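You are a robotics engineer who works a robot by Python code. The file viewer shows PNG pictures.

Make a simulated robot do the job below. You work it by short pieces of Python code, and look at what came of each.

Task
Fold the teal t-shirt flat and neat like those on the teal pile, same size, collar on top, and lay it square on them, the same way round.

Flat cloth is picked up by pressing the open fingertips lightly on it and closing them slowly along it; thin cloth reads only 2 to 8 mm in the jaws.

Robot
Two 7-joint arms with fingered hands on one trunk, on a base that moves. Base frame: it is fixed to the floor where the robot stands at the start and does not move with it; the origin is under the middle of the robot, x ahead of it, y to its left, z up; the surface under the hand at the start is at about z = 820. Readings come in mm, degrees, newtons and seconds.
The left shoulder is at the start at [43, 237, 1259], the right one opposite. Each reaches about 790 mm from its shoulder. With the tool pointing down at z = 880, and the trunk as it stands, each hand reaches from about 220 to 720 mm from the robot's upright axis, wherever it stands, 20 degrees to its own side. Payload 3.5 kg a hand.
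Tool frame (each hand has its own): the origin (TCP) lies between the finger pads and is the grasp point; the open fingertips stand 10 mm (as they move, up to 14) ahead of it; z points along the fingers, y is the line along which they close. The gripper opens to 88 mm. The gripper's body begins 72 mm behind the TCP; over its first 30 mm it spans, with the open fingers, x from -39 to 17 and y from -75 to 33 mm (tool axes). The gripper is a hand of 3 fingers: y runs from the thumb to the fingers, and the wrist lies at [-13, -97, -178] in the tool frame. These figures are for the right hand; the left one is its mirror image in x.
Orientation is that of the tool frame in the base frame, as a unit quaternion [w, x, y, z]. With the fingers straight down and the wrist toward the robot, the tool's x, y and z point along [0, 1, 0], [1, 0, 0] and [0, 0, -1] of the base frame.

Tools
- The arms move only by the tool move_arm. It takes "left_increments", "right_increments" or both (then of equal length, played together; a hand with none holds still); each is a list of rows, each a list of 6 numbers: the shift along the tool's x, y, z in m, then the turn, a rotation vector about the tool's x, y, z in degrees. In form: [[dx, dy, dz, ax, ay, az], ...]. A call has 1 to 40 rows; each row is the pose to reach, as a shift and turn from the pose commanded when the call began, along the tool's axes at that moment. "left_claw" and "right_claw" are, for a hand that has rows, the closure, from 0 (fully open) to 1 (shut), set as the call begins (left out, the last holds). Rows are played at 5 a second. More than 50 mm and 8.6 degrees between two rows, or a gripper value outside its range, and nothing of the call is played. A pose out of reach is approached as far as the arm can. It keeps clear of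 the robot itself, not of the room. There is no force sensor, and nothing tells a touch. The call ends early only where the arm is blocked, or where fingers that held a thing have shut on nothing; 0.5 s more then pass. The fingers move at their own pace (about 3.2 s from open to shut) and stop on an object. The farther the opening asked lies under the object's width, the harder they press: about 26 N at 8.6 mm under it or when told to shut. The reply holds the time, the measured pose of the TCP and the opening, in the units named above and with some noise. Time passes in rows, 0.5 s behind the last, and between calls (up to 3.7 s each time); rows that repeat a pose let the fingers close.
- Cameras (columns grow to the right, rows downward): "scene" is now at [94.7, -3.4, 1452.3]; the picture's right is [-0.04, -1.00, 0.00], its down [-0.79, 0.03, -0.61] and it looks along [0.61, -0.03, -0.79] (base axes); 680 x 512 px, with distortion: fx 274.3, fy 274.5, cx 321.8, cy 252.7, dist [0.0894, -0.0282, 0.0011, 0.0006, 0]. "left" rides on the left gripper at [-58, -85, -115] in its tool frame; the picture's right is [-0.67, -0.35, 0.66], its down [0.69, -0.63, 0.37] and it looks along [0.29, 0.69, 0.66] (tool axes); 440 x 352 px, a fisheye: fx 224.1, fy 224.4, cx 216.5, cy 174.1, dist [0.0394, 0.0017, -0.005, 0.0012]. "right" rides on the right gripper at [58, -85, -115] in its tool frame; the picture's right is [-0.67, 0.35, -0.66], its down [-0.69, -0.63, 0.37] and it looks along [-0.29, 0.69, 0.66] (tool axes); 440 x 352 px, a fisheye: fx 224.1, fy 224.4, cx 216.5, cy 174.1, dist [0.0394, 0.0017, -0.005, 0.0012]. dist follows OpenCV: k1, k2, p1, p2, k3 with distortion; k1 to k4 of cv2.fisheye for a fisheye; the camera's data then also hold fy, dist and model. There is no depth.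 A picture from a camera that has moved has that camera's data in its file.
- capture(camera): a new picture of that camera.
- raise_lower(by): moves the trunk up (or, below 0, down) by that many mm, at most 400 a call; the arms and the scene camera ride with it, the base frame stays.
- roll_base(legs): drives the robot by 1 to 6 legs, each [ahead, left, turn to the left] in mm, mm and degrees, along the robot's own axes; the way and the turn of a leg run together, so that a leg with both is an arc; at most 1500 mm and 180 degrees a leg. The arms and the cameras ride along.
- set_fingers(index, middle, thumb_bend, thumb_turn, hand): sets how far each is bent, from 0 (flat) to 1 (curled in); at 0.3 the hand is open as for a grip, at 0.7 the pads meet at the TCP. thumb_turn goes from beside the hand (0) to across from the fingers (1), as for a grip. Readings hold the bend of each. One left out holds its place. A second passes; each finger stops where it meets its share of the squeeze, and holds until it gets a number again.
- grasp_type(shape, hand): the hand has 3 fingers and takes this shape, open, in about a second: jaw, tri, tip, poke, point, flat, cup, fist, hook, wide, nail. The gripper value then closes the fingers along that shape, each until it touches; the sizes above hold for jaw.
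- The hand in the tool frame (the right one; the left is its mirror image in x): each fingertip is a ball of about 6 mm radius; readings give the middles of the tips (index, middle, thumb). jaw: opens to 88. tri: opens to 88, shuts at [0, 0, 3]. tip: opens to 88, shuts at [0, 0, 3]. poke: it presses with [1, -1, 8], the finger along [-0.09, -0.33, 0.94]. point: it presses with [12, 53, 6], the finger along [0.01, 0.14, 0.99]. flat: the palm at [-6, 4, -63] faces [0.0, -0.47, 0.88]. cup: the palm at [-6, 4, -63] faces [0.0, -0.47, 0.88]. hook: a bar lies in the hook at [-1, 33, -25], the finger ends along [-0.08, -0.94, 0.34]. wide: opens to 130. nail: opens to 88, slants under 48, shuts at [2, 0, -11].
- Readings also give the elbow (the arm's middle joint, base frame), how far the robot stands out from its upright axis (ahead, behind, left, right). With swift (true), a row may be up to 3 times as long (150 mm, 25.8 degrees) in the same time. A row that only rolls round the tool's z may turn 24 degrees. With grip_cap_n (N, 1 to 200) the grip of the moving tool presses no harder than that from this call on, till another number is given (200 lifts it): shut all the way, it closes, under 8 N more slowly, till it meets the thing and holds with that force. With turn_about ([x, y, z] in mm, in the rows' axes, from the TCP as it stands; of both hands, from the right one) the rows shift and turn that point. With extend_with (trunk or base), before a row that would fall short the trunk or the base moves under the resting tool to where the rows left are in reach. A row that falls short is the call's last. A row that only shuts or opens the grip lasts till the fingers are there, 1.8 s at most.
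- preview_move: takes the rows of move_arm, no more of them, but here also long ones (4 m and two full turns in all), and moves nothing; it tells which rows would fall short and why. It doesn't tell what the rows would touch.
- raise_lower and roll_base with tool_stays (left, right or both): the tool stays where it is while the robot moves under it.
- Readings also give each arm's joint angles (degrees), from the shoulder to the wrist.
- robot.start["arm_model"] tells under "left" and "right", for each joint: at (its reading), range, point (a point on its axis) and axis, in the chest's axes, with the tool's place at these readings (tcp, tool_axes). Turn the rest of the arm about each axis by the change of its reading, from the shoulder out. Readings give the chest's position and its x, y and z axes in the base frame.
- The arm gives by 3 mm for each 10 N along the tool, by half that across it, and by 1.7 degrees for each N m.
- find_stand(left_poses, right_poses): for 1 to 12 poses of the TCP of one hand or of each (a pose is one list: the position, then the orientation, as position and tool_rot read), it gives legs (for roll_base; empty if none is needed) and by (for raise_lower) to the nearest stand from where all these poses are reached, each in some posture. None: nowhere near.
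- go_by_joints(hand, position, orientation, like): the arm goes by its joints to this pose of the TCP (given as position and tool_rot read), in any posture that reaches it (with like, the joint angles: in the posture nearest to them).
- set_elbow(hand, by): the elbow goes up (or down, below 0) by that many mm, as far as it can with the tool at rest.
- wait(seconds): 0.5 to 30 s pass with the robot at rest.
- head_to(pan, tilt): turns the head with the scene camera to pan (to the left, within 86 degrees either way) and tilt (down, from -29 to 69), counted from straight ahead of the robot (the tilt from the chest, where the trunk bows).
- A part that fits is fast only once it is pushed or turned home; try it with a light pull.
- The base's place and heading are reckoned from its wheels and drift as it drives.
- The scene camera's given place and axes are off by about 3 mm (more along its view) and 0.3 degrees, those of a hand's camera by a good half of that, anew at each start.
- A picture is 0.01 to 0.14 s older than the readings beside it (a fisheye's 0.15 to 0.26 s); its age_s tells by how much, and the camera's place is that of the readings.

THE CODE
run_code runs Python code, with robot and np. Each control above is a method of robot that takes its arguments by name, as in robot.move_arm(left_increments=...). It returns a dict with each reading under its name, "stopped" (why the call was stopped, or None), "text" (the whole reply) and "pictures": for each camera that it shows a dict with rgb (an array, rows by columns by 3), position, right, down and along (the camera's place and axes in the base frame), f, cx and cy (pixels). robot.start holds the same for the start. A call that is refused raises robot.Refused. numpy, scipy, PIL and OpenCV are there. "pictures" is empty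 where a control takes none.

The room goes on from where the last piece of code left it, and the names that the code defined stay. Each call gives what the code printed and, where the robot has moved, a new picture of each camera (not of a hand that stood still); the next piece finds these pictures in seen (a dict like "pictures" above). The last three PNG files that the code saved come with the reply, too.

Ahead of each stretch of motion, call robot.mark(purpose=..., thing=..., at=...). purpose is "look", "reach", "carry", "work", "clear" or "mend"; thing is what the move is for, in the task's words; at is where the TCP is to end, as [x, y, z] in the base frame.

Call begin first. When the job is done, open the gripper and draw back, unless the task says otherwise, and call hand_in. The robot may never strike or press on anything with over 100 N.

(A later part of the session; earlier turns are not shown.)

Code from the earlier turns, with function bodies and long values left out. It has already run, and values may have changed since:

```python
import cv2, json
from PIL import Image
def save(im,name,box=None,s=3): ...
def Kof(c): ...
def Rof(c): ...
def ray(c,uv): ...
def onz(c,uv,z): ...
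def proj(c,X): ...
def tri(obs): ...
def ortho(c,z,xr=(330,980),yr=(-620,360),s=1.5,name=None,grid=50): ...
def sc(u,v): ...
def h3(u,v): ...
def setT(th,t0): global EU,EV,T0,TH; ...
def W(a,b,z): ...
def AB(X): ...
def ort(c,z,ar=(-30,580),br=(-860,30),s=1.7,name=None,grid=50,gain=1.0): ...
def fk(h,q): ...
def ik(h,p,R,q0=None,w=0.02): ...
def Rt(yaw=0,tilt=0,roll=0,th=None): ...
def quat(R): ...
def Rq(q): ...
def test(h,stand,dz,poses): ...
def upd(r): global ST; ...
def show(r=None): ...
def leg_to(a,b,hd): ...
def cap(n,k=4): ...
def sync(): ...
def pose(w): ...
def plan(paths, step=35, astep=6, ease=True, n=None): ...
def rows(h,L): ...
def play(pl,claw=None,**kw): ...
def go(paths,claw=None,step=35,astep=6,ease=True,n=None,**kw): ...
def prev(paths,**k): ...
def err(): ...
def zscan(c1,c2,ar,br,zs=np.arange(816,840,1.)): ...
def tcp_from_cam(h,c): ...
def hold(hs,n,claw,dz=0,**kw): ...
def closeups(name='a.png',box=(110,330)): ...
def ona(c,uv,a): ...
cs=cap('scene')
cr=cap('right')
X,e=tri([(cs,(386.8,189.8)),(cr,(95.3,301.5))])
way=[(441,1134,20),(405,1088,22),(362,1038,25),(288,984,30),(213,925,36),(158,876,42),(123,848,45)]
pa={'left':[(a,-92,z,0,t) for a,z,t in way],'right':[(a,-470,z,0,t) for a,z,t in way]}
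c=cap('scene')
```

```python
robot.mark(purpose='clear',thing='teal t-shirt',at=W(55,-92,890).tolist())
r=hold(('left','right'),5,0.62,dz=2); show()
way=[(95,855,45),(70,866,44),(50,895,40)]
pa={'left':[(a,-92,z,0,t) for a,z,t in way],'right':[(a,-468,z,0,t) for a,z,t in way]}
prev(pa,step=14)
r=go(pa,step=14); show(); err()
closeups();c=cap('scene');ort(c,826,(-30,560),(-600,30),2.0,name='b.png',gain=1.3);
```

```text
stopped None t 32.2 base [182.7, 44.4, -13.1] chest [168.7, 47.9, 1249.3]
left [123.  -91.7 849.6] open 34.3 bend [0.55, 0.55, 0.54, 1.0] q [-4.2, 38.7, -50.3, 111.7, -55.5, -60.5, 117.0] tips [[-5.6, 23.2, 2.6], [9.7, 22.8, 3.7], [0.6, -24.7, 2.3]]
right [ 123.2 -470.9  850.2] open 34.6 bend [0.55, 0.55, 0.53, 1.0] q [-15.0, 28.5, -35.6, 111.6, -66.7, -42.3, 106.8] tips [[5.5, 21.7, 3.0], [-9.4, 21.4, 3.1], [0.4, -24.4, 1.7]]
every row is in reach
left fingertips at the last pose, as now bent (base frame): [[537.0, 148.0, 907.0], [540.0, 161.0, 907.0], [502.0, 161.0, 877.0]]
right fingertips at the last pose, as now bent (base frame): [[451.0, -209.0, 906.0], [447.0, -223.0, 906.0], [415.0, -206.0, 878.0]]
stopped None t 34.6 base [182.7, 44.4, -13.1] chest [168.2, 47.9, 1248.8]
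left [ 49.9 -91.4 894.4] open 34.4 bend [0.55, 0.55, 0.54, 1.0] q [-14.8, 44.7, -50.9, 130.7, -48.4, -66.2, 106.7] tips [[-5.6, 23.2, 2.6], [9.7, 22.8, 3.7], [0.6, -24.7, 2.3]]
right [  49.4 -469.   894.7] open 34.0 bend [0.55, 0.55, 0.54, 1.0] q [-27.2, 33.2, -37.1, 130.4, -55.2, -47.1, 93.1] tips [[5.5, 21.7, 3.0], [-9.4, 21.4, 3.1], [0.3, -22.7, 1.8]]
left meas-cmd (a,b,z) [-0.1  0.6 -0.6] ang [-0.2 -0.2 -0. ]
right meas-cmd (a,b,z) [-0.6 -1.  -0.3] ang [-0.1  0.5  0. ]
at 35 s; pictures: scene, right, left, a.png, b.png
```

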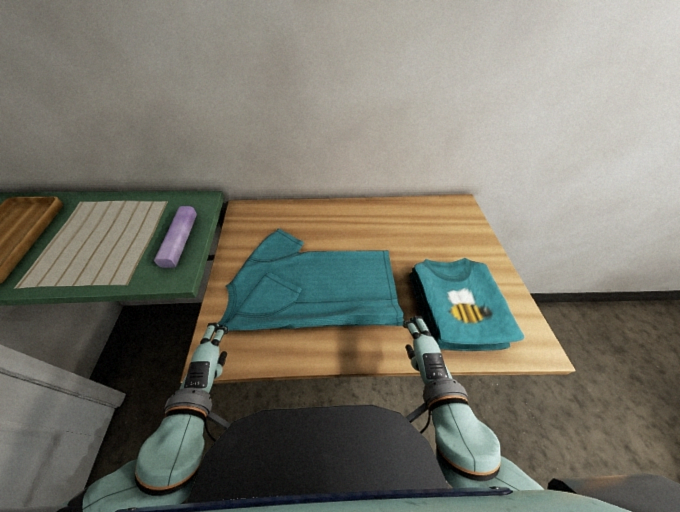

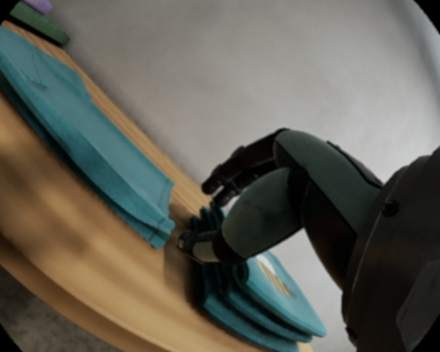

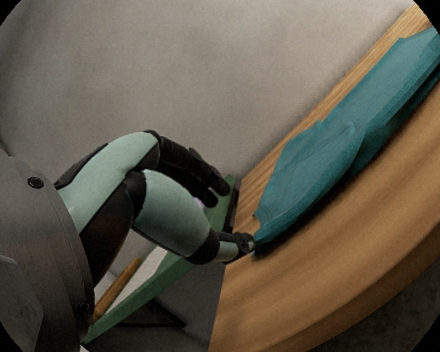

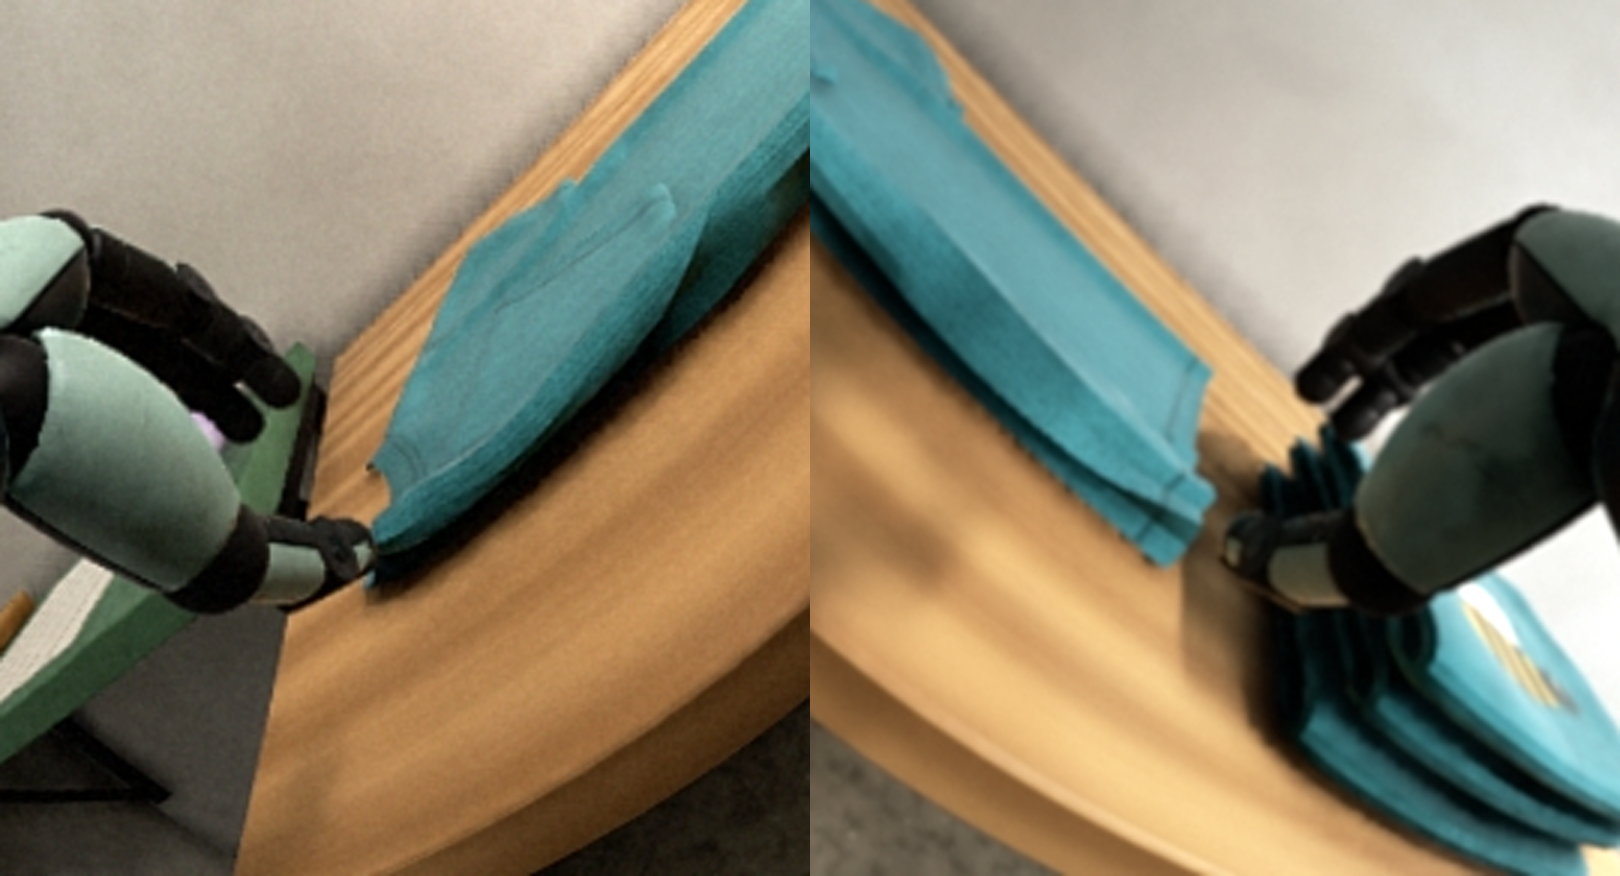

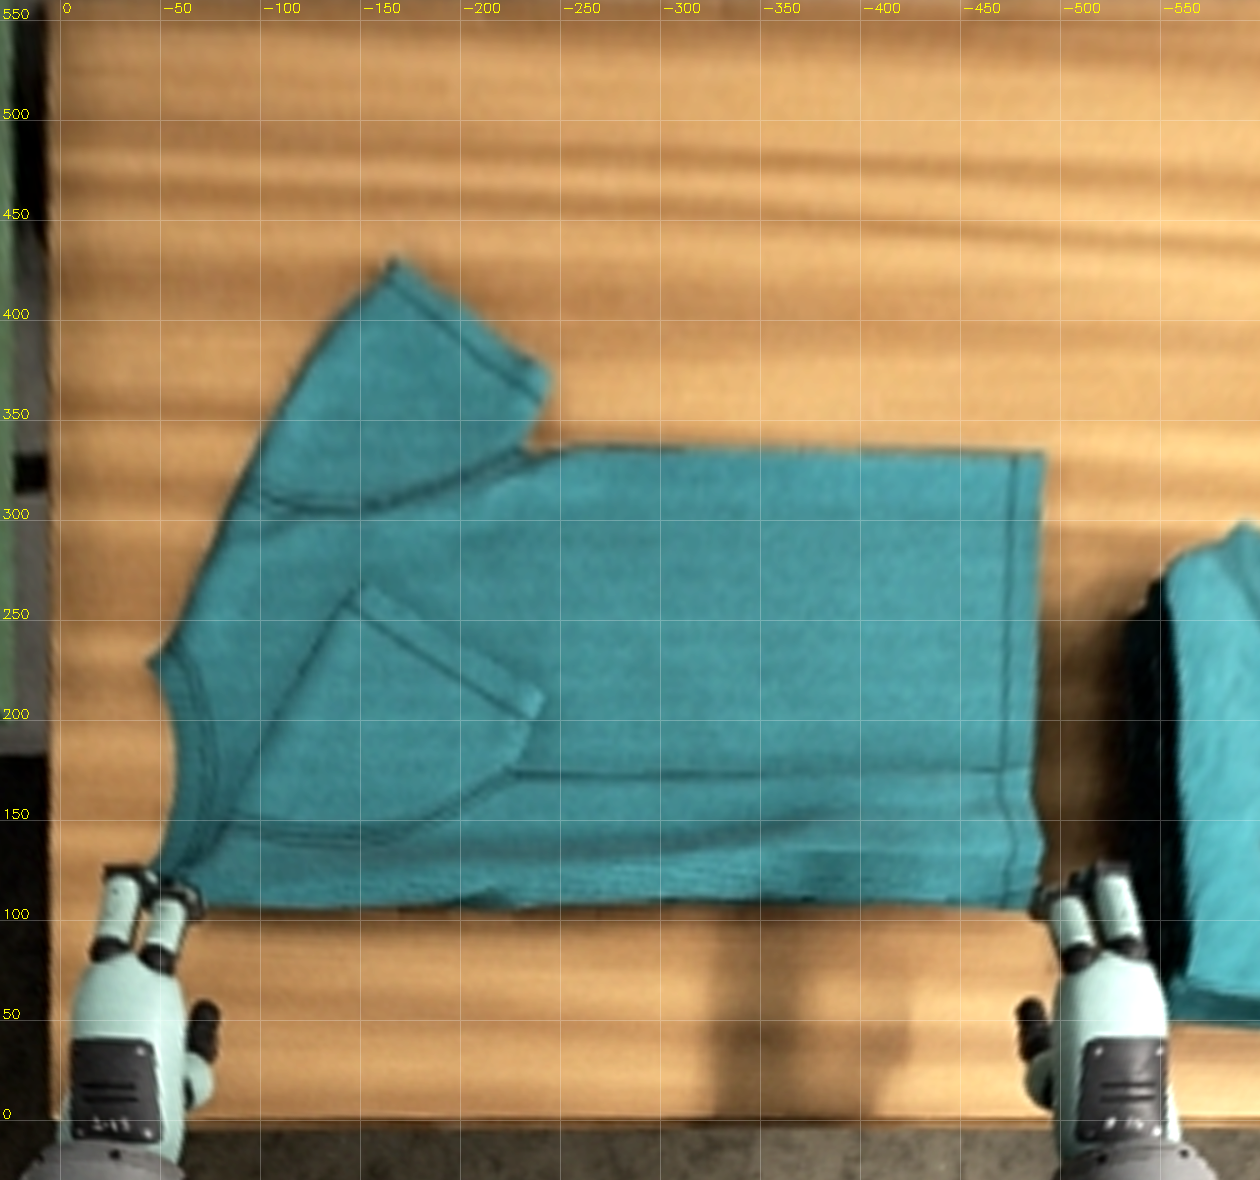

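```python
def view(c,target,fov=60,w=1400,h=600,gain=1.5,gam=0.8,marks=None):
    p=np.array(c['position']); z=W(*target)-p; z/=np.linalg.norm(z)
    x=np.cross(z,[0,0,1.]); x/=np.linalg.norm(x); y=np.cross(z,x); f=w/2/np.tan(np.radians(fov/2))
    U,V=np.meshgrid(np.arange(w)-w/2,np.arange(h)-h/2)
    X=p+100*(z+U.ravel()[:,None]/f*x+V.ravel()[:,None]/f*y)
    uv=proj(c,X).astype(np.float32)
    im=cv2.remap(c['rgb'],uv[:,0].reshape(h,w),uv[:,1].reshape(h,w),cv2.INTER_CUBIC)
    im=np.clip((im/255.*gain)**gam*255,0,255).astype(np.uint8)
    for m in (marks or []):
        d=W(*m)-p; u,v=w/2+f*(d@x)/(d@z),h/2+f*(d@y)/(d@z); cv2.circle(im,(int(u),int(v)),2,(255,0,0),-1)
    return im
C5={n:cap(n,8) for n in ('scene','left','right')}
print(AB(C5['left']['position']),AB(C5['right']['position']))
Image.fromarray(np.vstack([view(C5['left'],(120,-190,830),85,1500,450),view(C5['right'],(120,-380,830),85,1500,450)])).save('a.png')
Image.fromarray(np.vstack([view(C5['left'],(120,-90,830),40,1200,500),view(C5['right'],(120,-460,830),40,1200,500,marks=[(100,-490,822),(120,-490,822),(140,-490,822),(160,-490,822),(130,-490,832),(130,-490,842),(130,-490,852)])])).save('b.png')
ort(C5['scene'],830,(70,300),(-520,-20),3.0,name='c.png',gain=1.4);
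```

```text
[ -89.87637915 -149.10089359  927.9       ] [ -91.00806756 -412.544036    928.        ]
at 35 s; pictures: a.png, b.png, c.png
```

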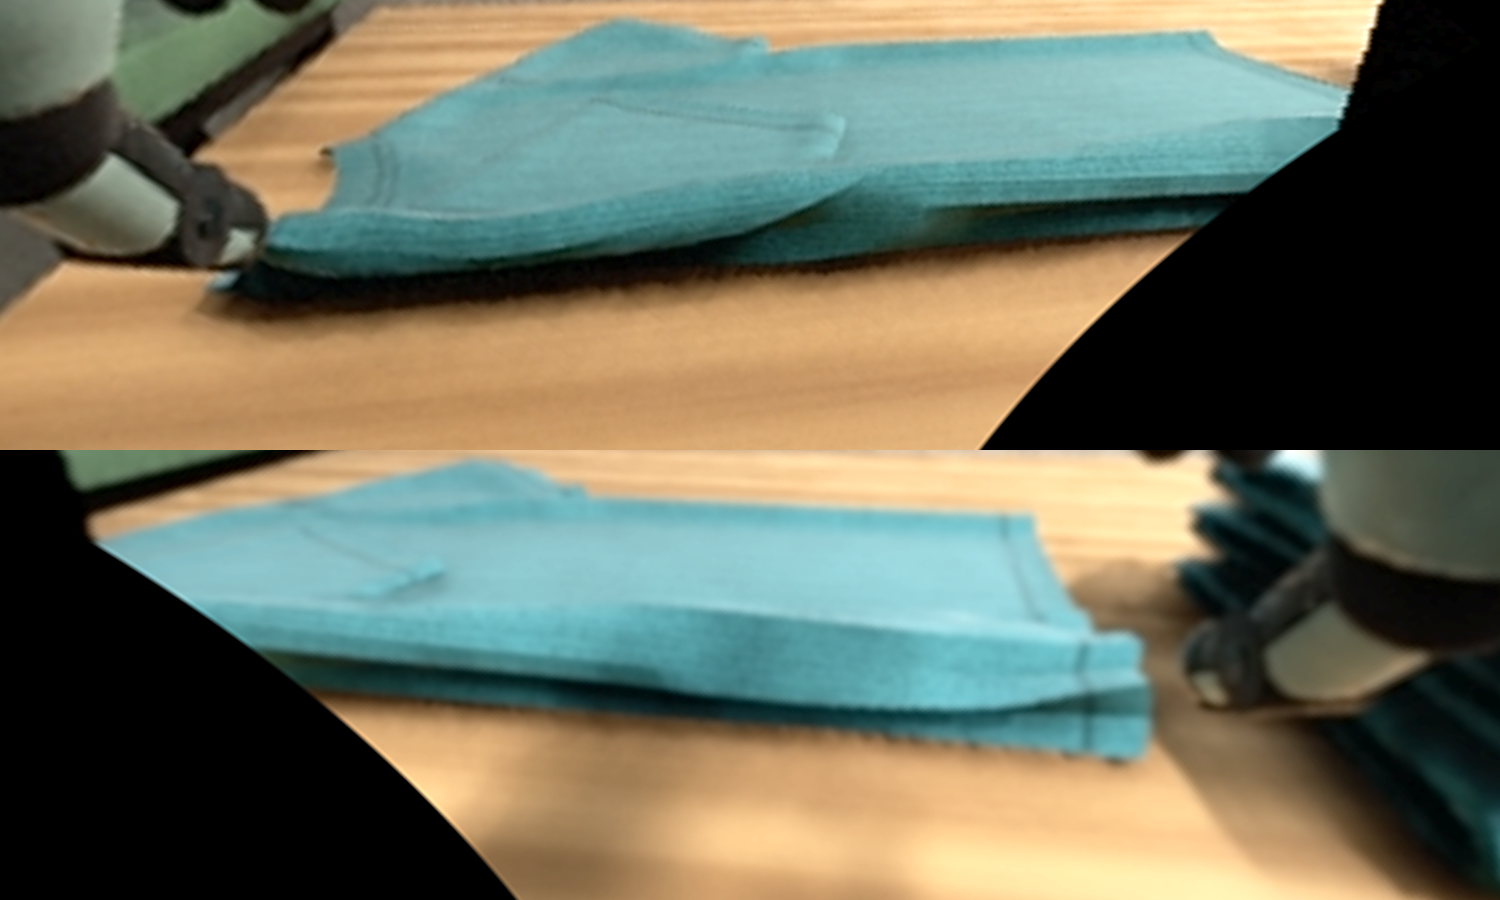

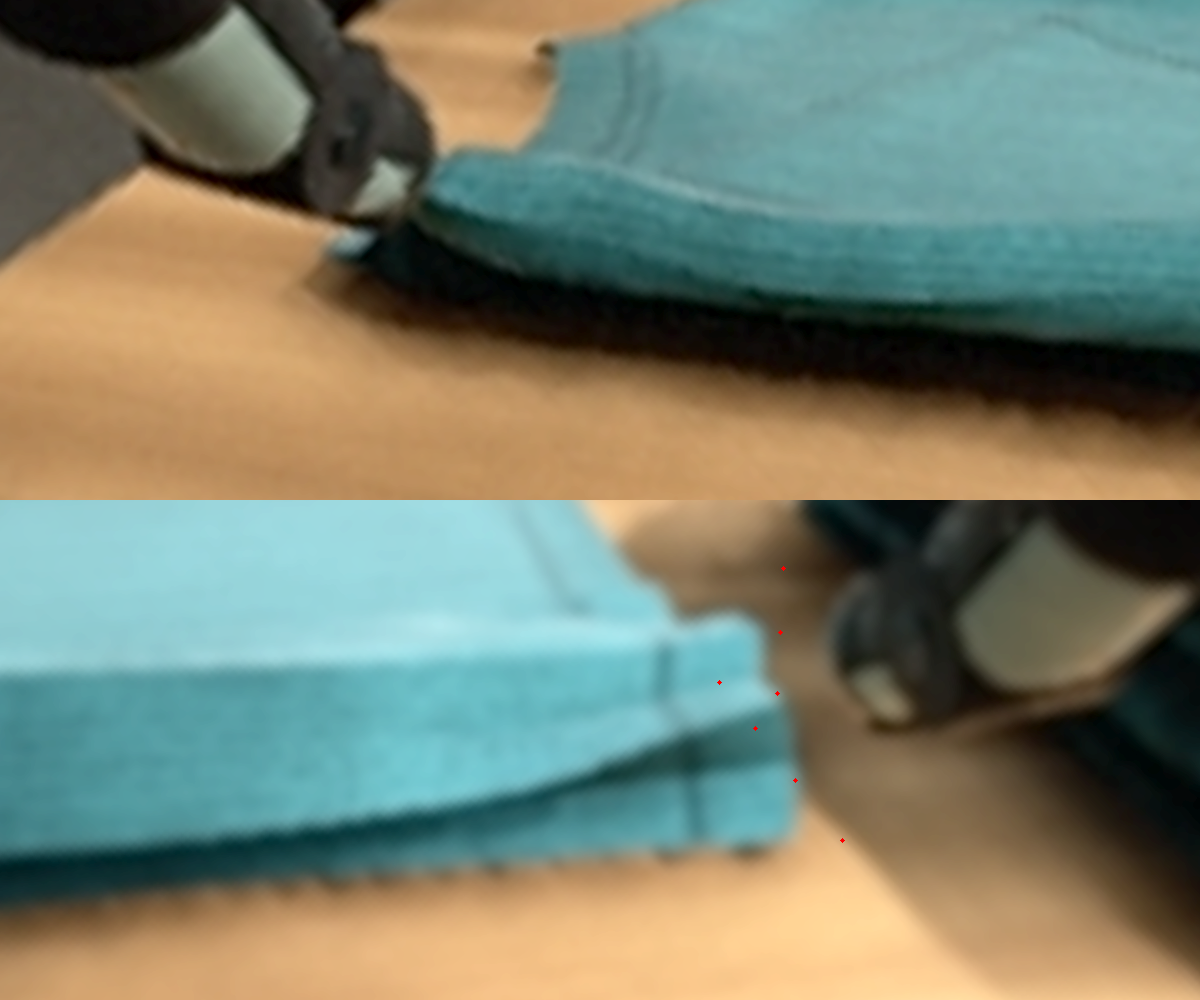

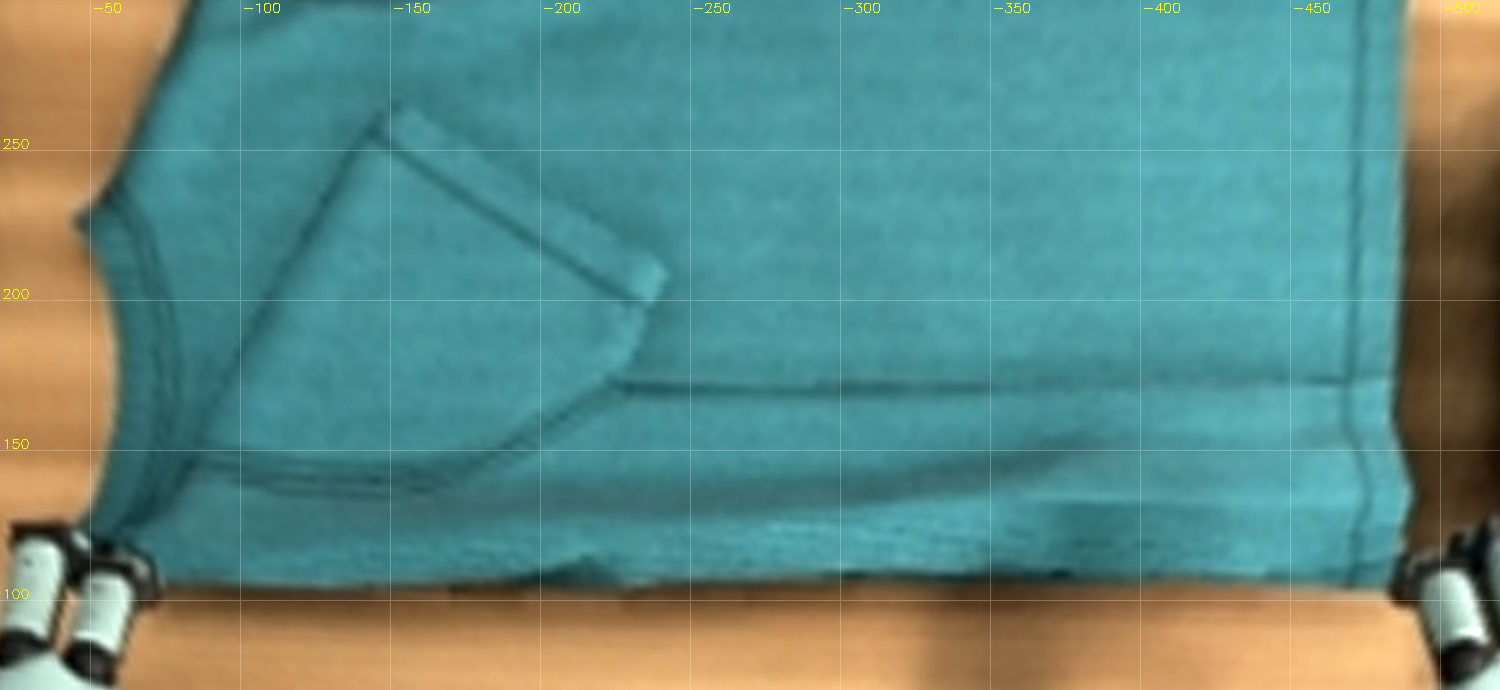

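```python
def tipw(af,b,zb,h): # fingertip ball centre -> TCP waypoint, hand upright
    return (af-22.5,b+(-2 if h=='left' else 2),zb+3,0,0)
pa={'left':[(95,-112,885,0,8),tipw(124,-120,858,'left'),tipw(110,-120,845,'left'),tipw(96,-120,831,'left')],
    'right':[(108,-355,888,0,8),tipw(134,-335,860,'right'),tipw(120,-335,846,'right'),tipw(105,-335,831,'right')]}
prev(pa,step=14,astep=5)
robot.mark(purpose='mend',thing='teal t-shirt',at=W(73,-122,834).tolist())
r=go(pa,step=14,astep=5); show(); err()
c=closeups();ort(cap('scene'),826,(-30,460),(-600,30),2.2,name='b.png',gain=1.3);
```

```text
every row is in reach
left fingertips at the last pose, as now bent (base frame): [[556.0, 112.0, 830.0], [559.0, 126.0, 830.0], [512.0, 128.0, 831.0]]
right fingertips at the last pose, as now bent (base frame): [[517.0, -86.0, 831.0], [514.0, -99.0, 831.0], [472.0, -80.0, 832.0]]
stopped None t 38.0 base [182.7, 44.4, -13.1] chest [169.4, 48.3, 1249.1]
left [  74.3 -120.9  833.8] open 34.4 bend [0.55, 0.55, 0.54, 1.0] q [1.6, 33.2, -41.6, 126.0, 22.2, -92.1, 79.6] tips [[-5.6, 23.2, 2.6], [9.7, 22.8, 3.7], [0.6, -24.7, 2.3]]
right [  83.1 -334.   835.4] open 34.3 bend [0.55, 0.55, 0.54, 1.0] q [4.3, 12.4, -46.0, 116.7, 13.0, -101.1, 79.5] tips [[4.8, 23.2, 2.4], [-9.1, 23.4, 2.4], [0.3, -22.7, 1.8]]
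left meas-cmd (a,b,z) [ 0.8  1.1 -0.2] ang [-0.2 -0.1  0.1]
right meas-cmd (a,b,z) [ 0.6 -1.   1.4] ang [-0.2  0.1 -0. ]
at 38 s; pictures: scene, right, left, a.png, b.png
```

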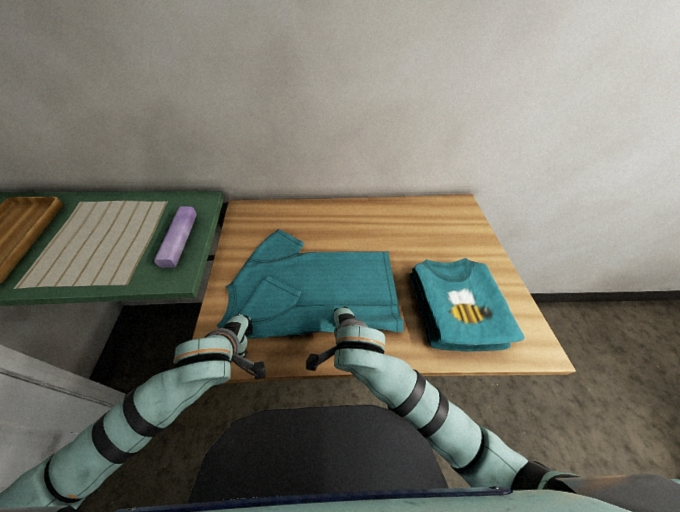

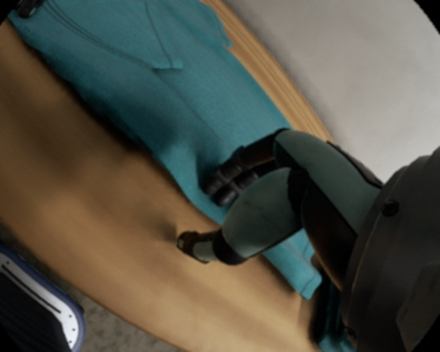

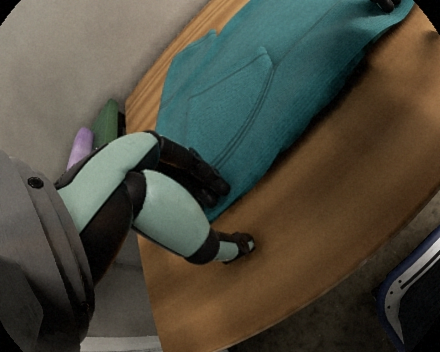

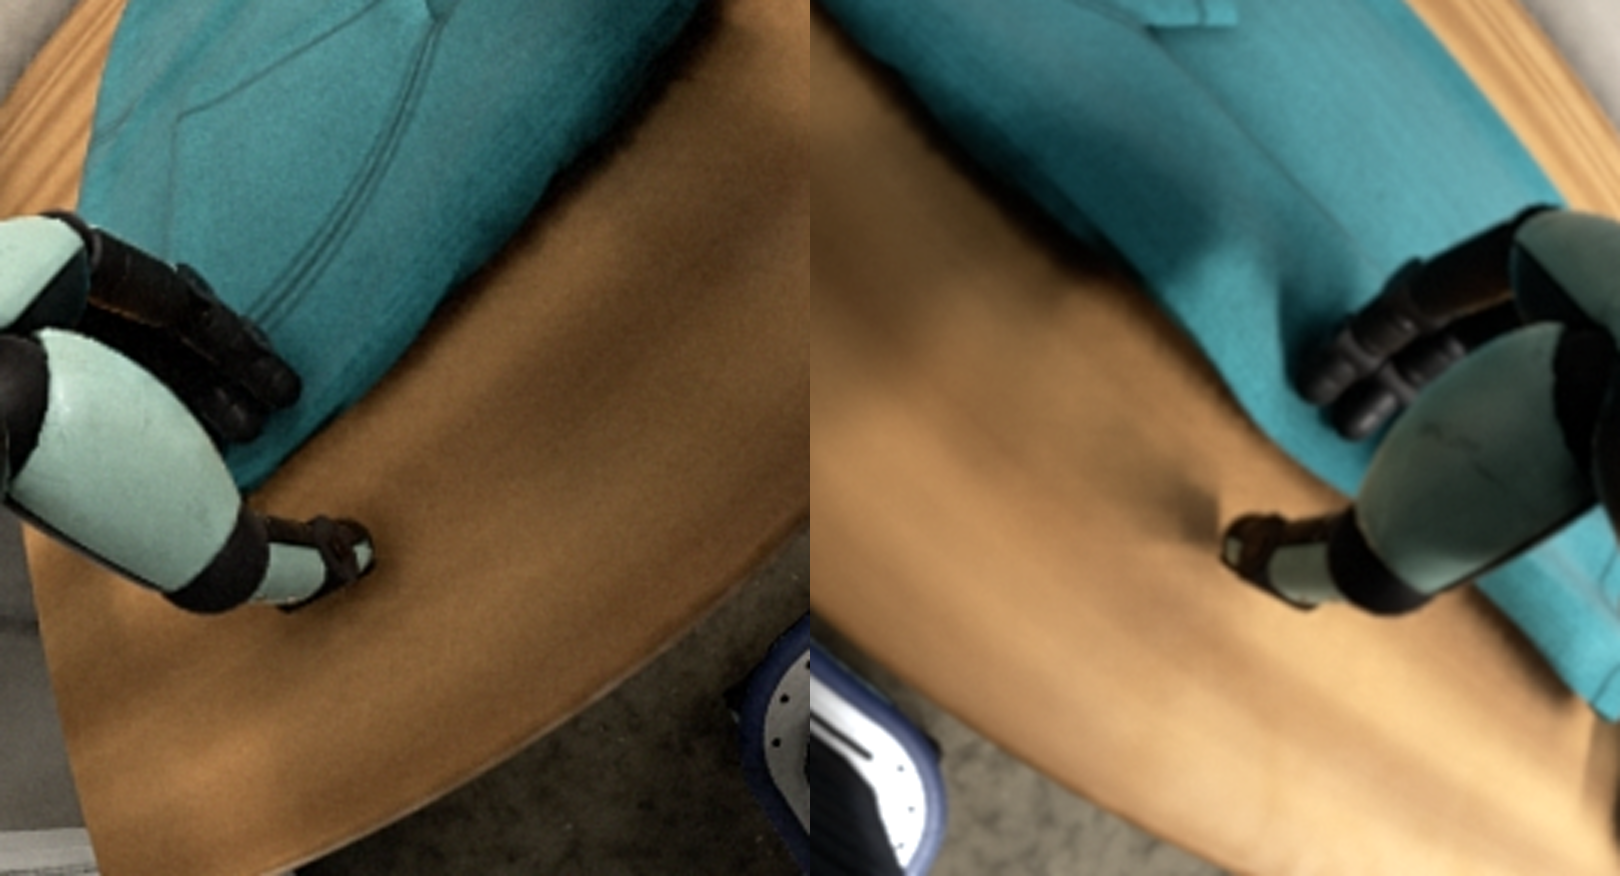

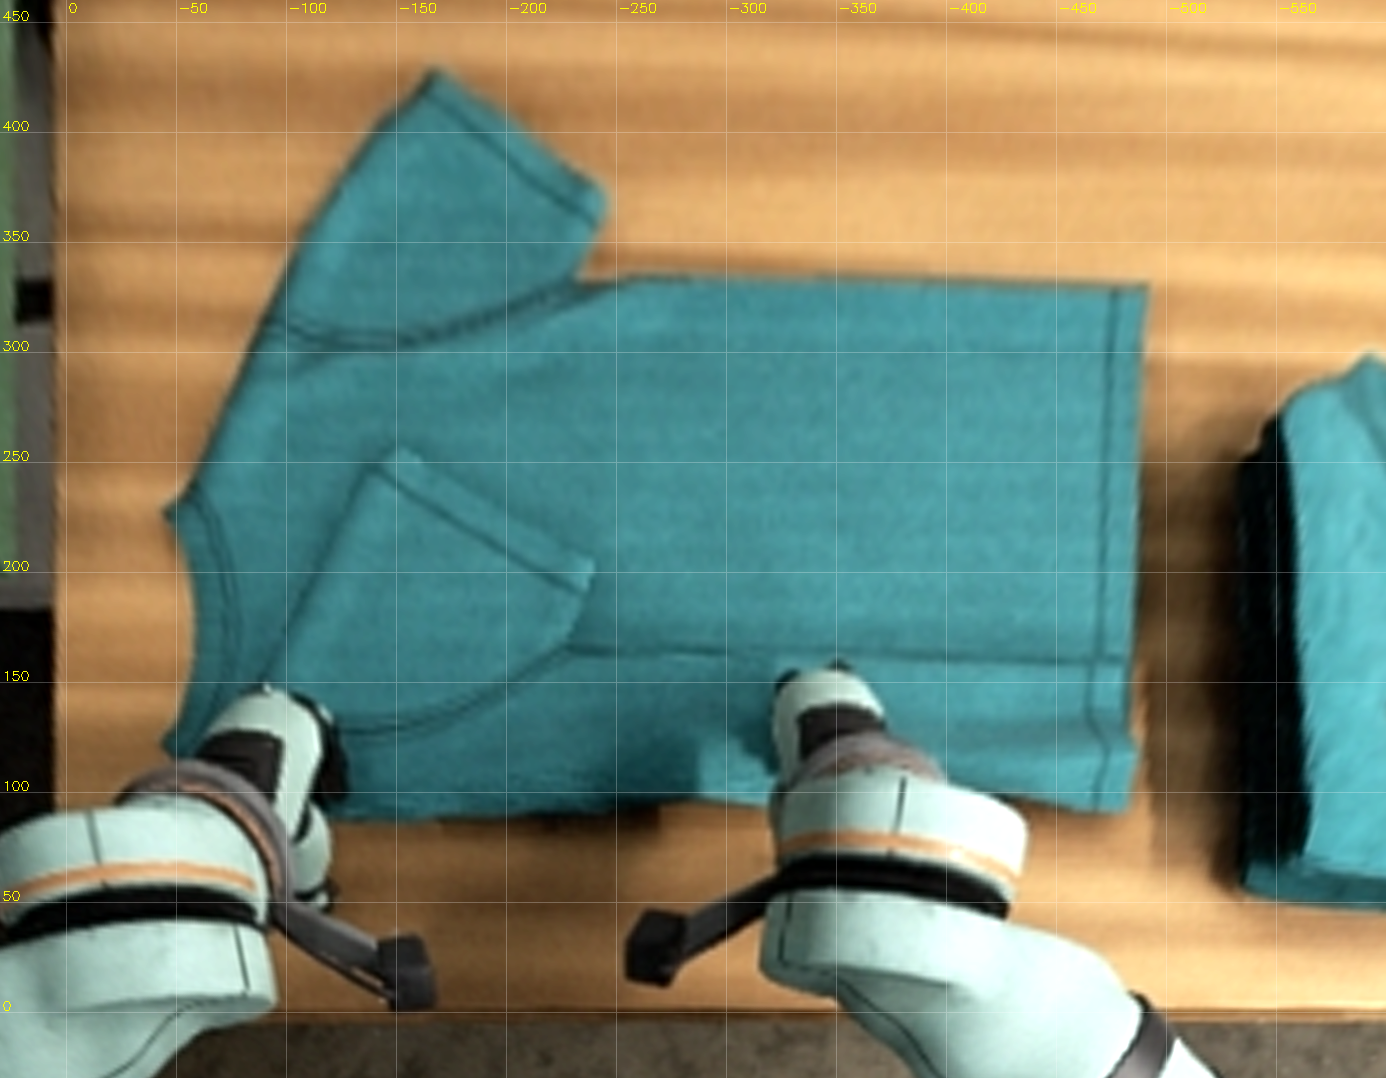

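```python
pa={'left':[(76,-124,850,0,0),(92,-175,866,0,0),tipw(120,-232,854,'left'),tipw(109,-235,843,'left'),tipw(97,-235,831,'left')],
    'right':[(85,-335,851,0,0),(98,-392,868,0,0),tipw(125,-452,856,'right'),tipw(113,-455,844,'right'),tipw(99,-455,831,'right')]}
robot.mark(purpose='mend',thing='teal t-shirt',at=W(75,-237,834).tolist())
r=go(pa,step=16,astep=5); show(); err()
c=closeups();ort(cap('scene'),826,(-30,460),(-600,30),2.2,name='b.png',gain=1.3);
```

```text
stopped None t 41.4 base [182.7, 44.3, -13.1] chest [168.9, 47.1, 1249.3]
left [  74.5 -236.6  834.2] open 34.6 bend [0.55, 0.55, 0.54, 1.0] q [8.3, 14.6, -51.8, 116.1, 15.5, -103.9, 87.0] tips [[-5.6, 23.2, 2.6], [9.7, 22.8, 3.7], [0.6, -24.7, 2.3]]
right [  77.3 -454.2  834.2] open 34.0 bend [0.55, 0.55, 0.54, 1.0] q [-4.2, 29.4, -33.5, 126.3, 21.6, -89.3, 70.1] tips [[5.2, 21.9, 3.2], [-9.0, 22.0, 3.1], [0.3, -22.7, 1.8]]
left meas-cmd (a,b,z) [0.  0.4 0.2] ang [-0.2 -0.1  0.3]
right meas-cmd (a,b,z) [ 0.8 -1.2  0.2] ang [-0.1  0.2 -0. ]
at 41 s; pictures: scene, right, left, a.png, b.png
```

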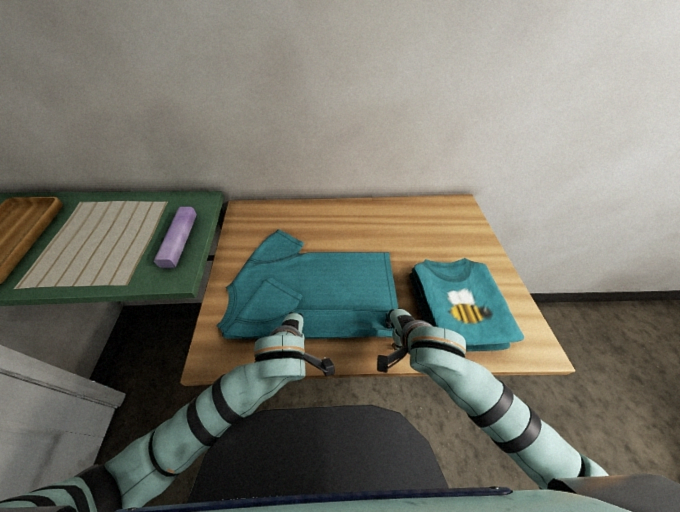

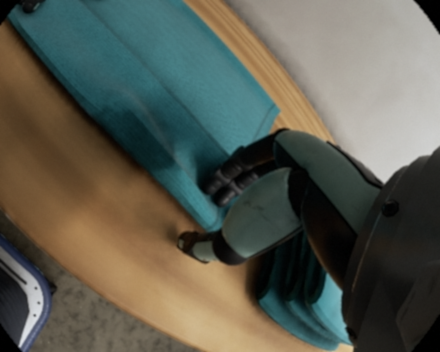

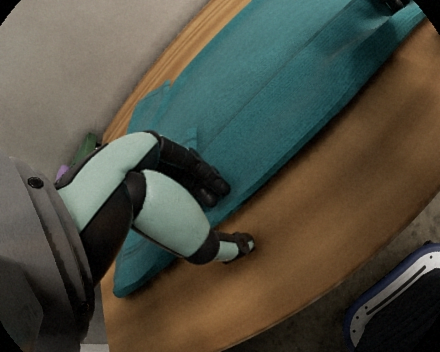

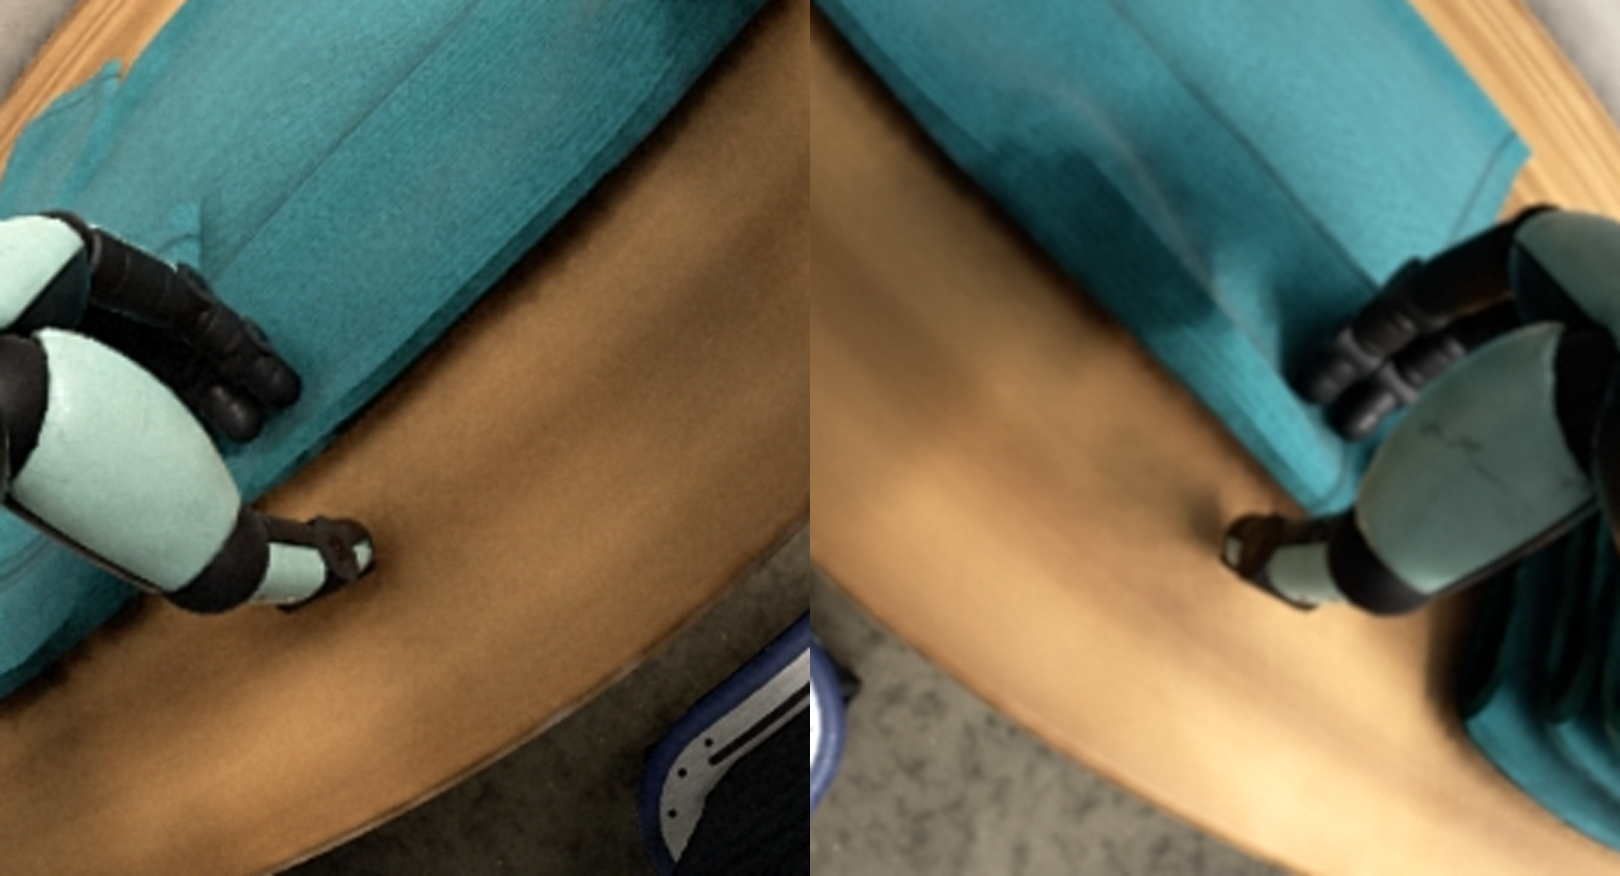

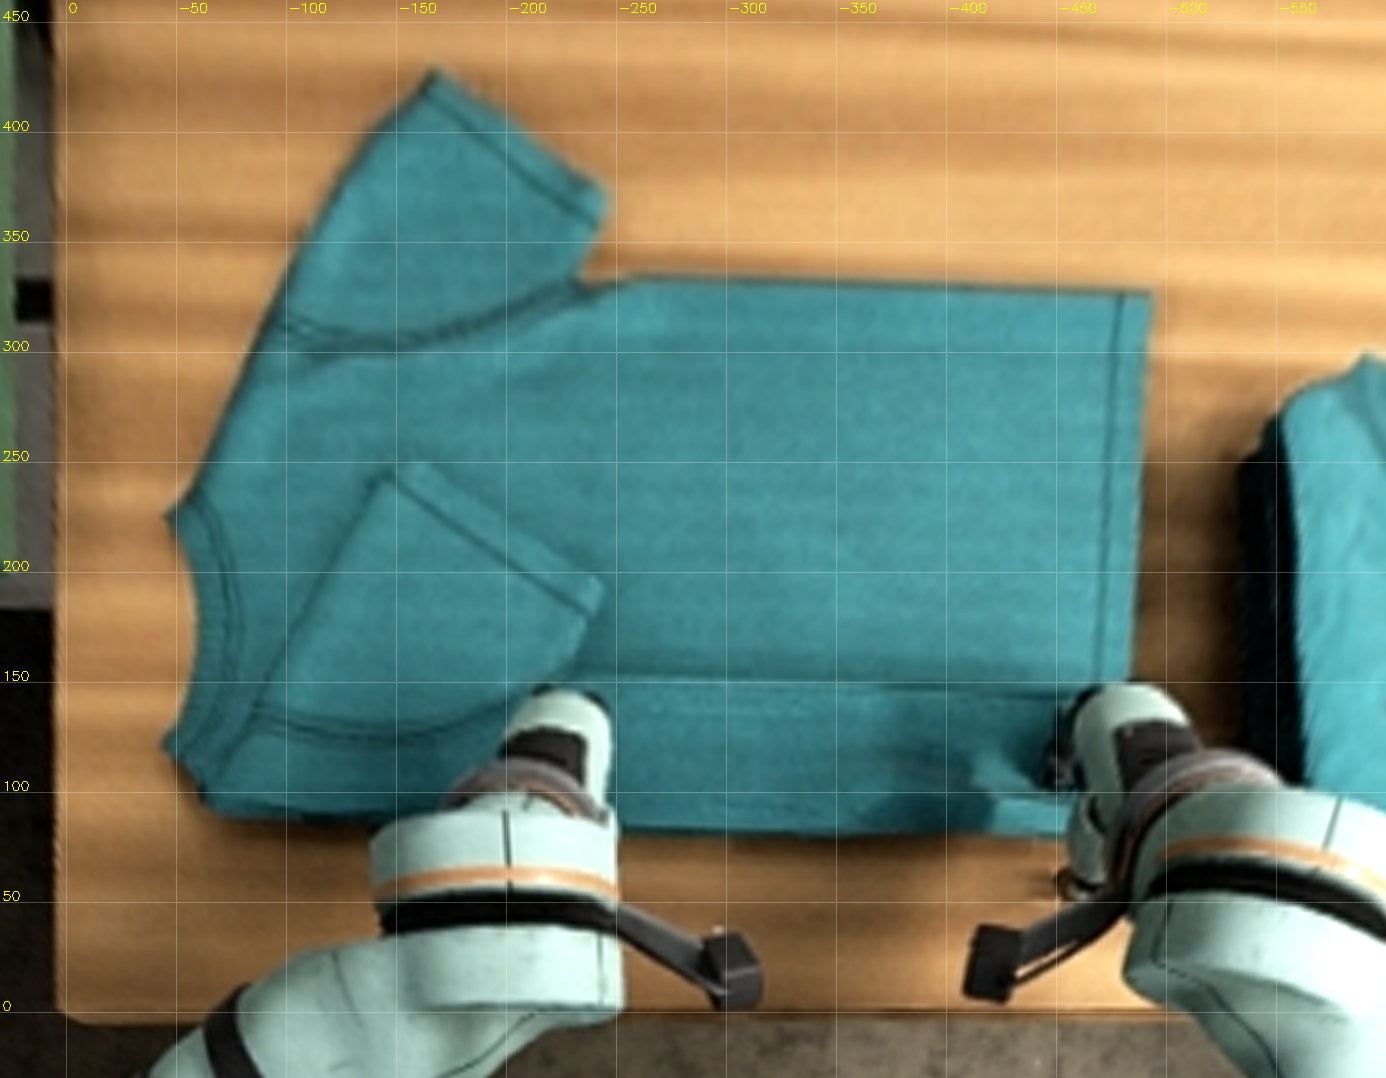

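```python
pa={'left':[(76,-236,852,0,0),(130,-225,885,0,0),(330,-180,890,0,0),(404,-170,862,0,0)],
    'right':[(78,-453,852,0,0),(115,-456,880,0,0),(250,-466,882,0,0),(316,-470,856,0,0)]}
prev(pa,step=30)
robot.mark(purpose='reach',thing='teal t-shirt',at=W(404,-170,831).tolist())
r=go(pa,step=30,claw={'left':0.70,'right':0.72}); show(); err()
C6={n:cap(n) for n in ('scene','left','right')}
ort(C6['scene'],826,(-30,460),(-600,30),2.2,name='a.png',gain=1.3)
Image.fromarray(np.hstack([ort(C6['left'],826,(230,480),(-320,-70),3,gain=1.3),ort(C6['right'],826,(180,430),(-560,-310),3,gain=1.3)])).save('b.png')
```

```text
every row is in reach
left fingertips at the last pose, as now bent (base frame): [[866.0, -12.0, 859.0], [869.0, 1.0, 859.0], [821.0, 4.0, 860.0]]
right fingertips at the last pose, as now bent (base frame): [[712.0, -273.0, 853.0], [709.0, -287.0, 853.0], [667.0, -268.0, 854.0]]
stopped None t 45.2 base [182.7, 44.4, -13.1] chest [172.0, 46.4, 1249.3]
left [ 403.8 -170.1  861. ] open 24.8 bend [0.58, 0.59, 0.59, 1.0] q [57.5, 12.3, -38.6, 42.3, 37.9, -60.0, 53.0] tips [[-5.3, 18.4, 4.3], [9.5, 19.4, 3.3], [0.1, -20.4, 2.6]]
right [ 316.  -469.8  856.2] open 22.4 bend [0.59, 0.59, 0.6, 1.0] q [32.3, 23.9, -25.7, 81.9, 37.1, -77.8, 54.5] tips [[5.7, 18.0, 4.1], [-9.4, 18.5, 3.1], [0.1, -19.0, 3.2]]
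left meas-cmd (a,b,z) [-0.2 -0.1 -1. ] ang [-0.2  0.   0.3]
right meas-cmd (a,b,z) [0.  0.2 0.2] ang [ 0.   0.2 -0. ]
at 45 s; pictures: scene, right, left, a.png, b.png
```

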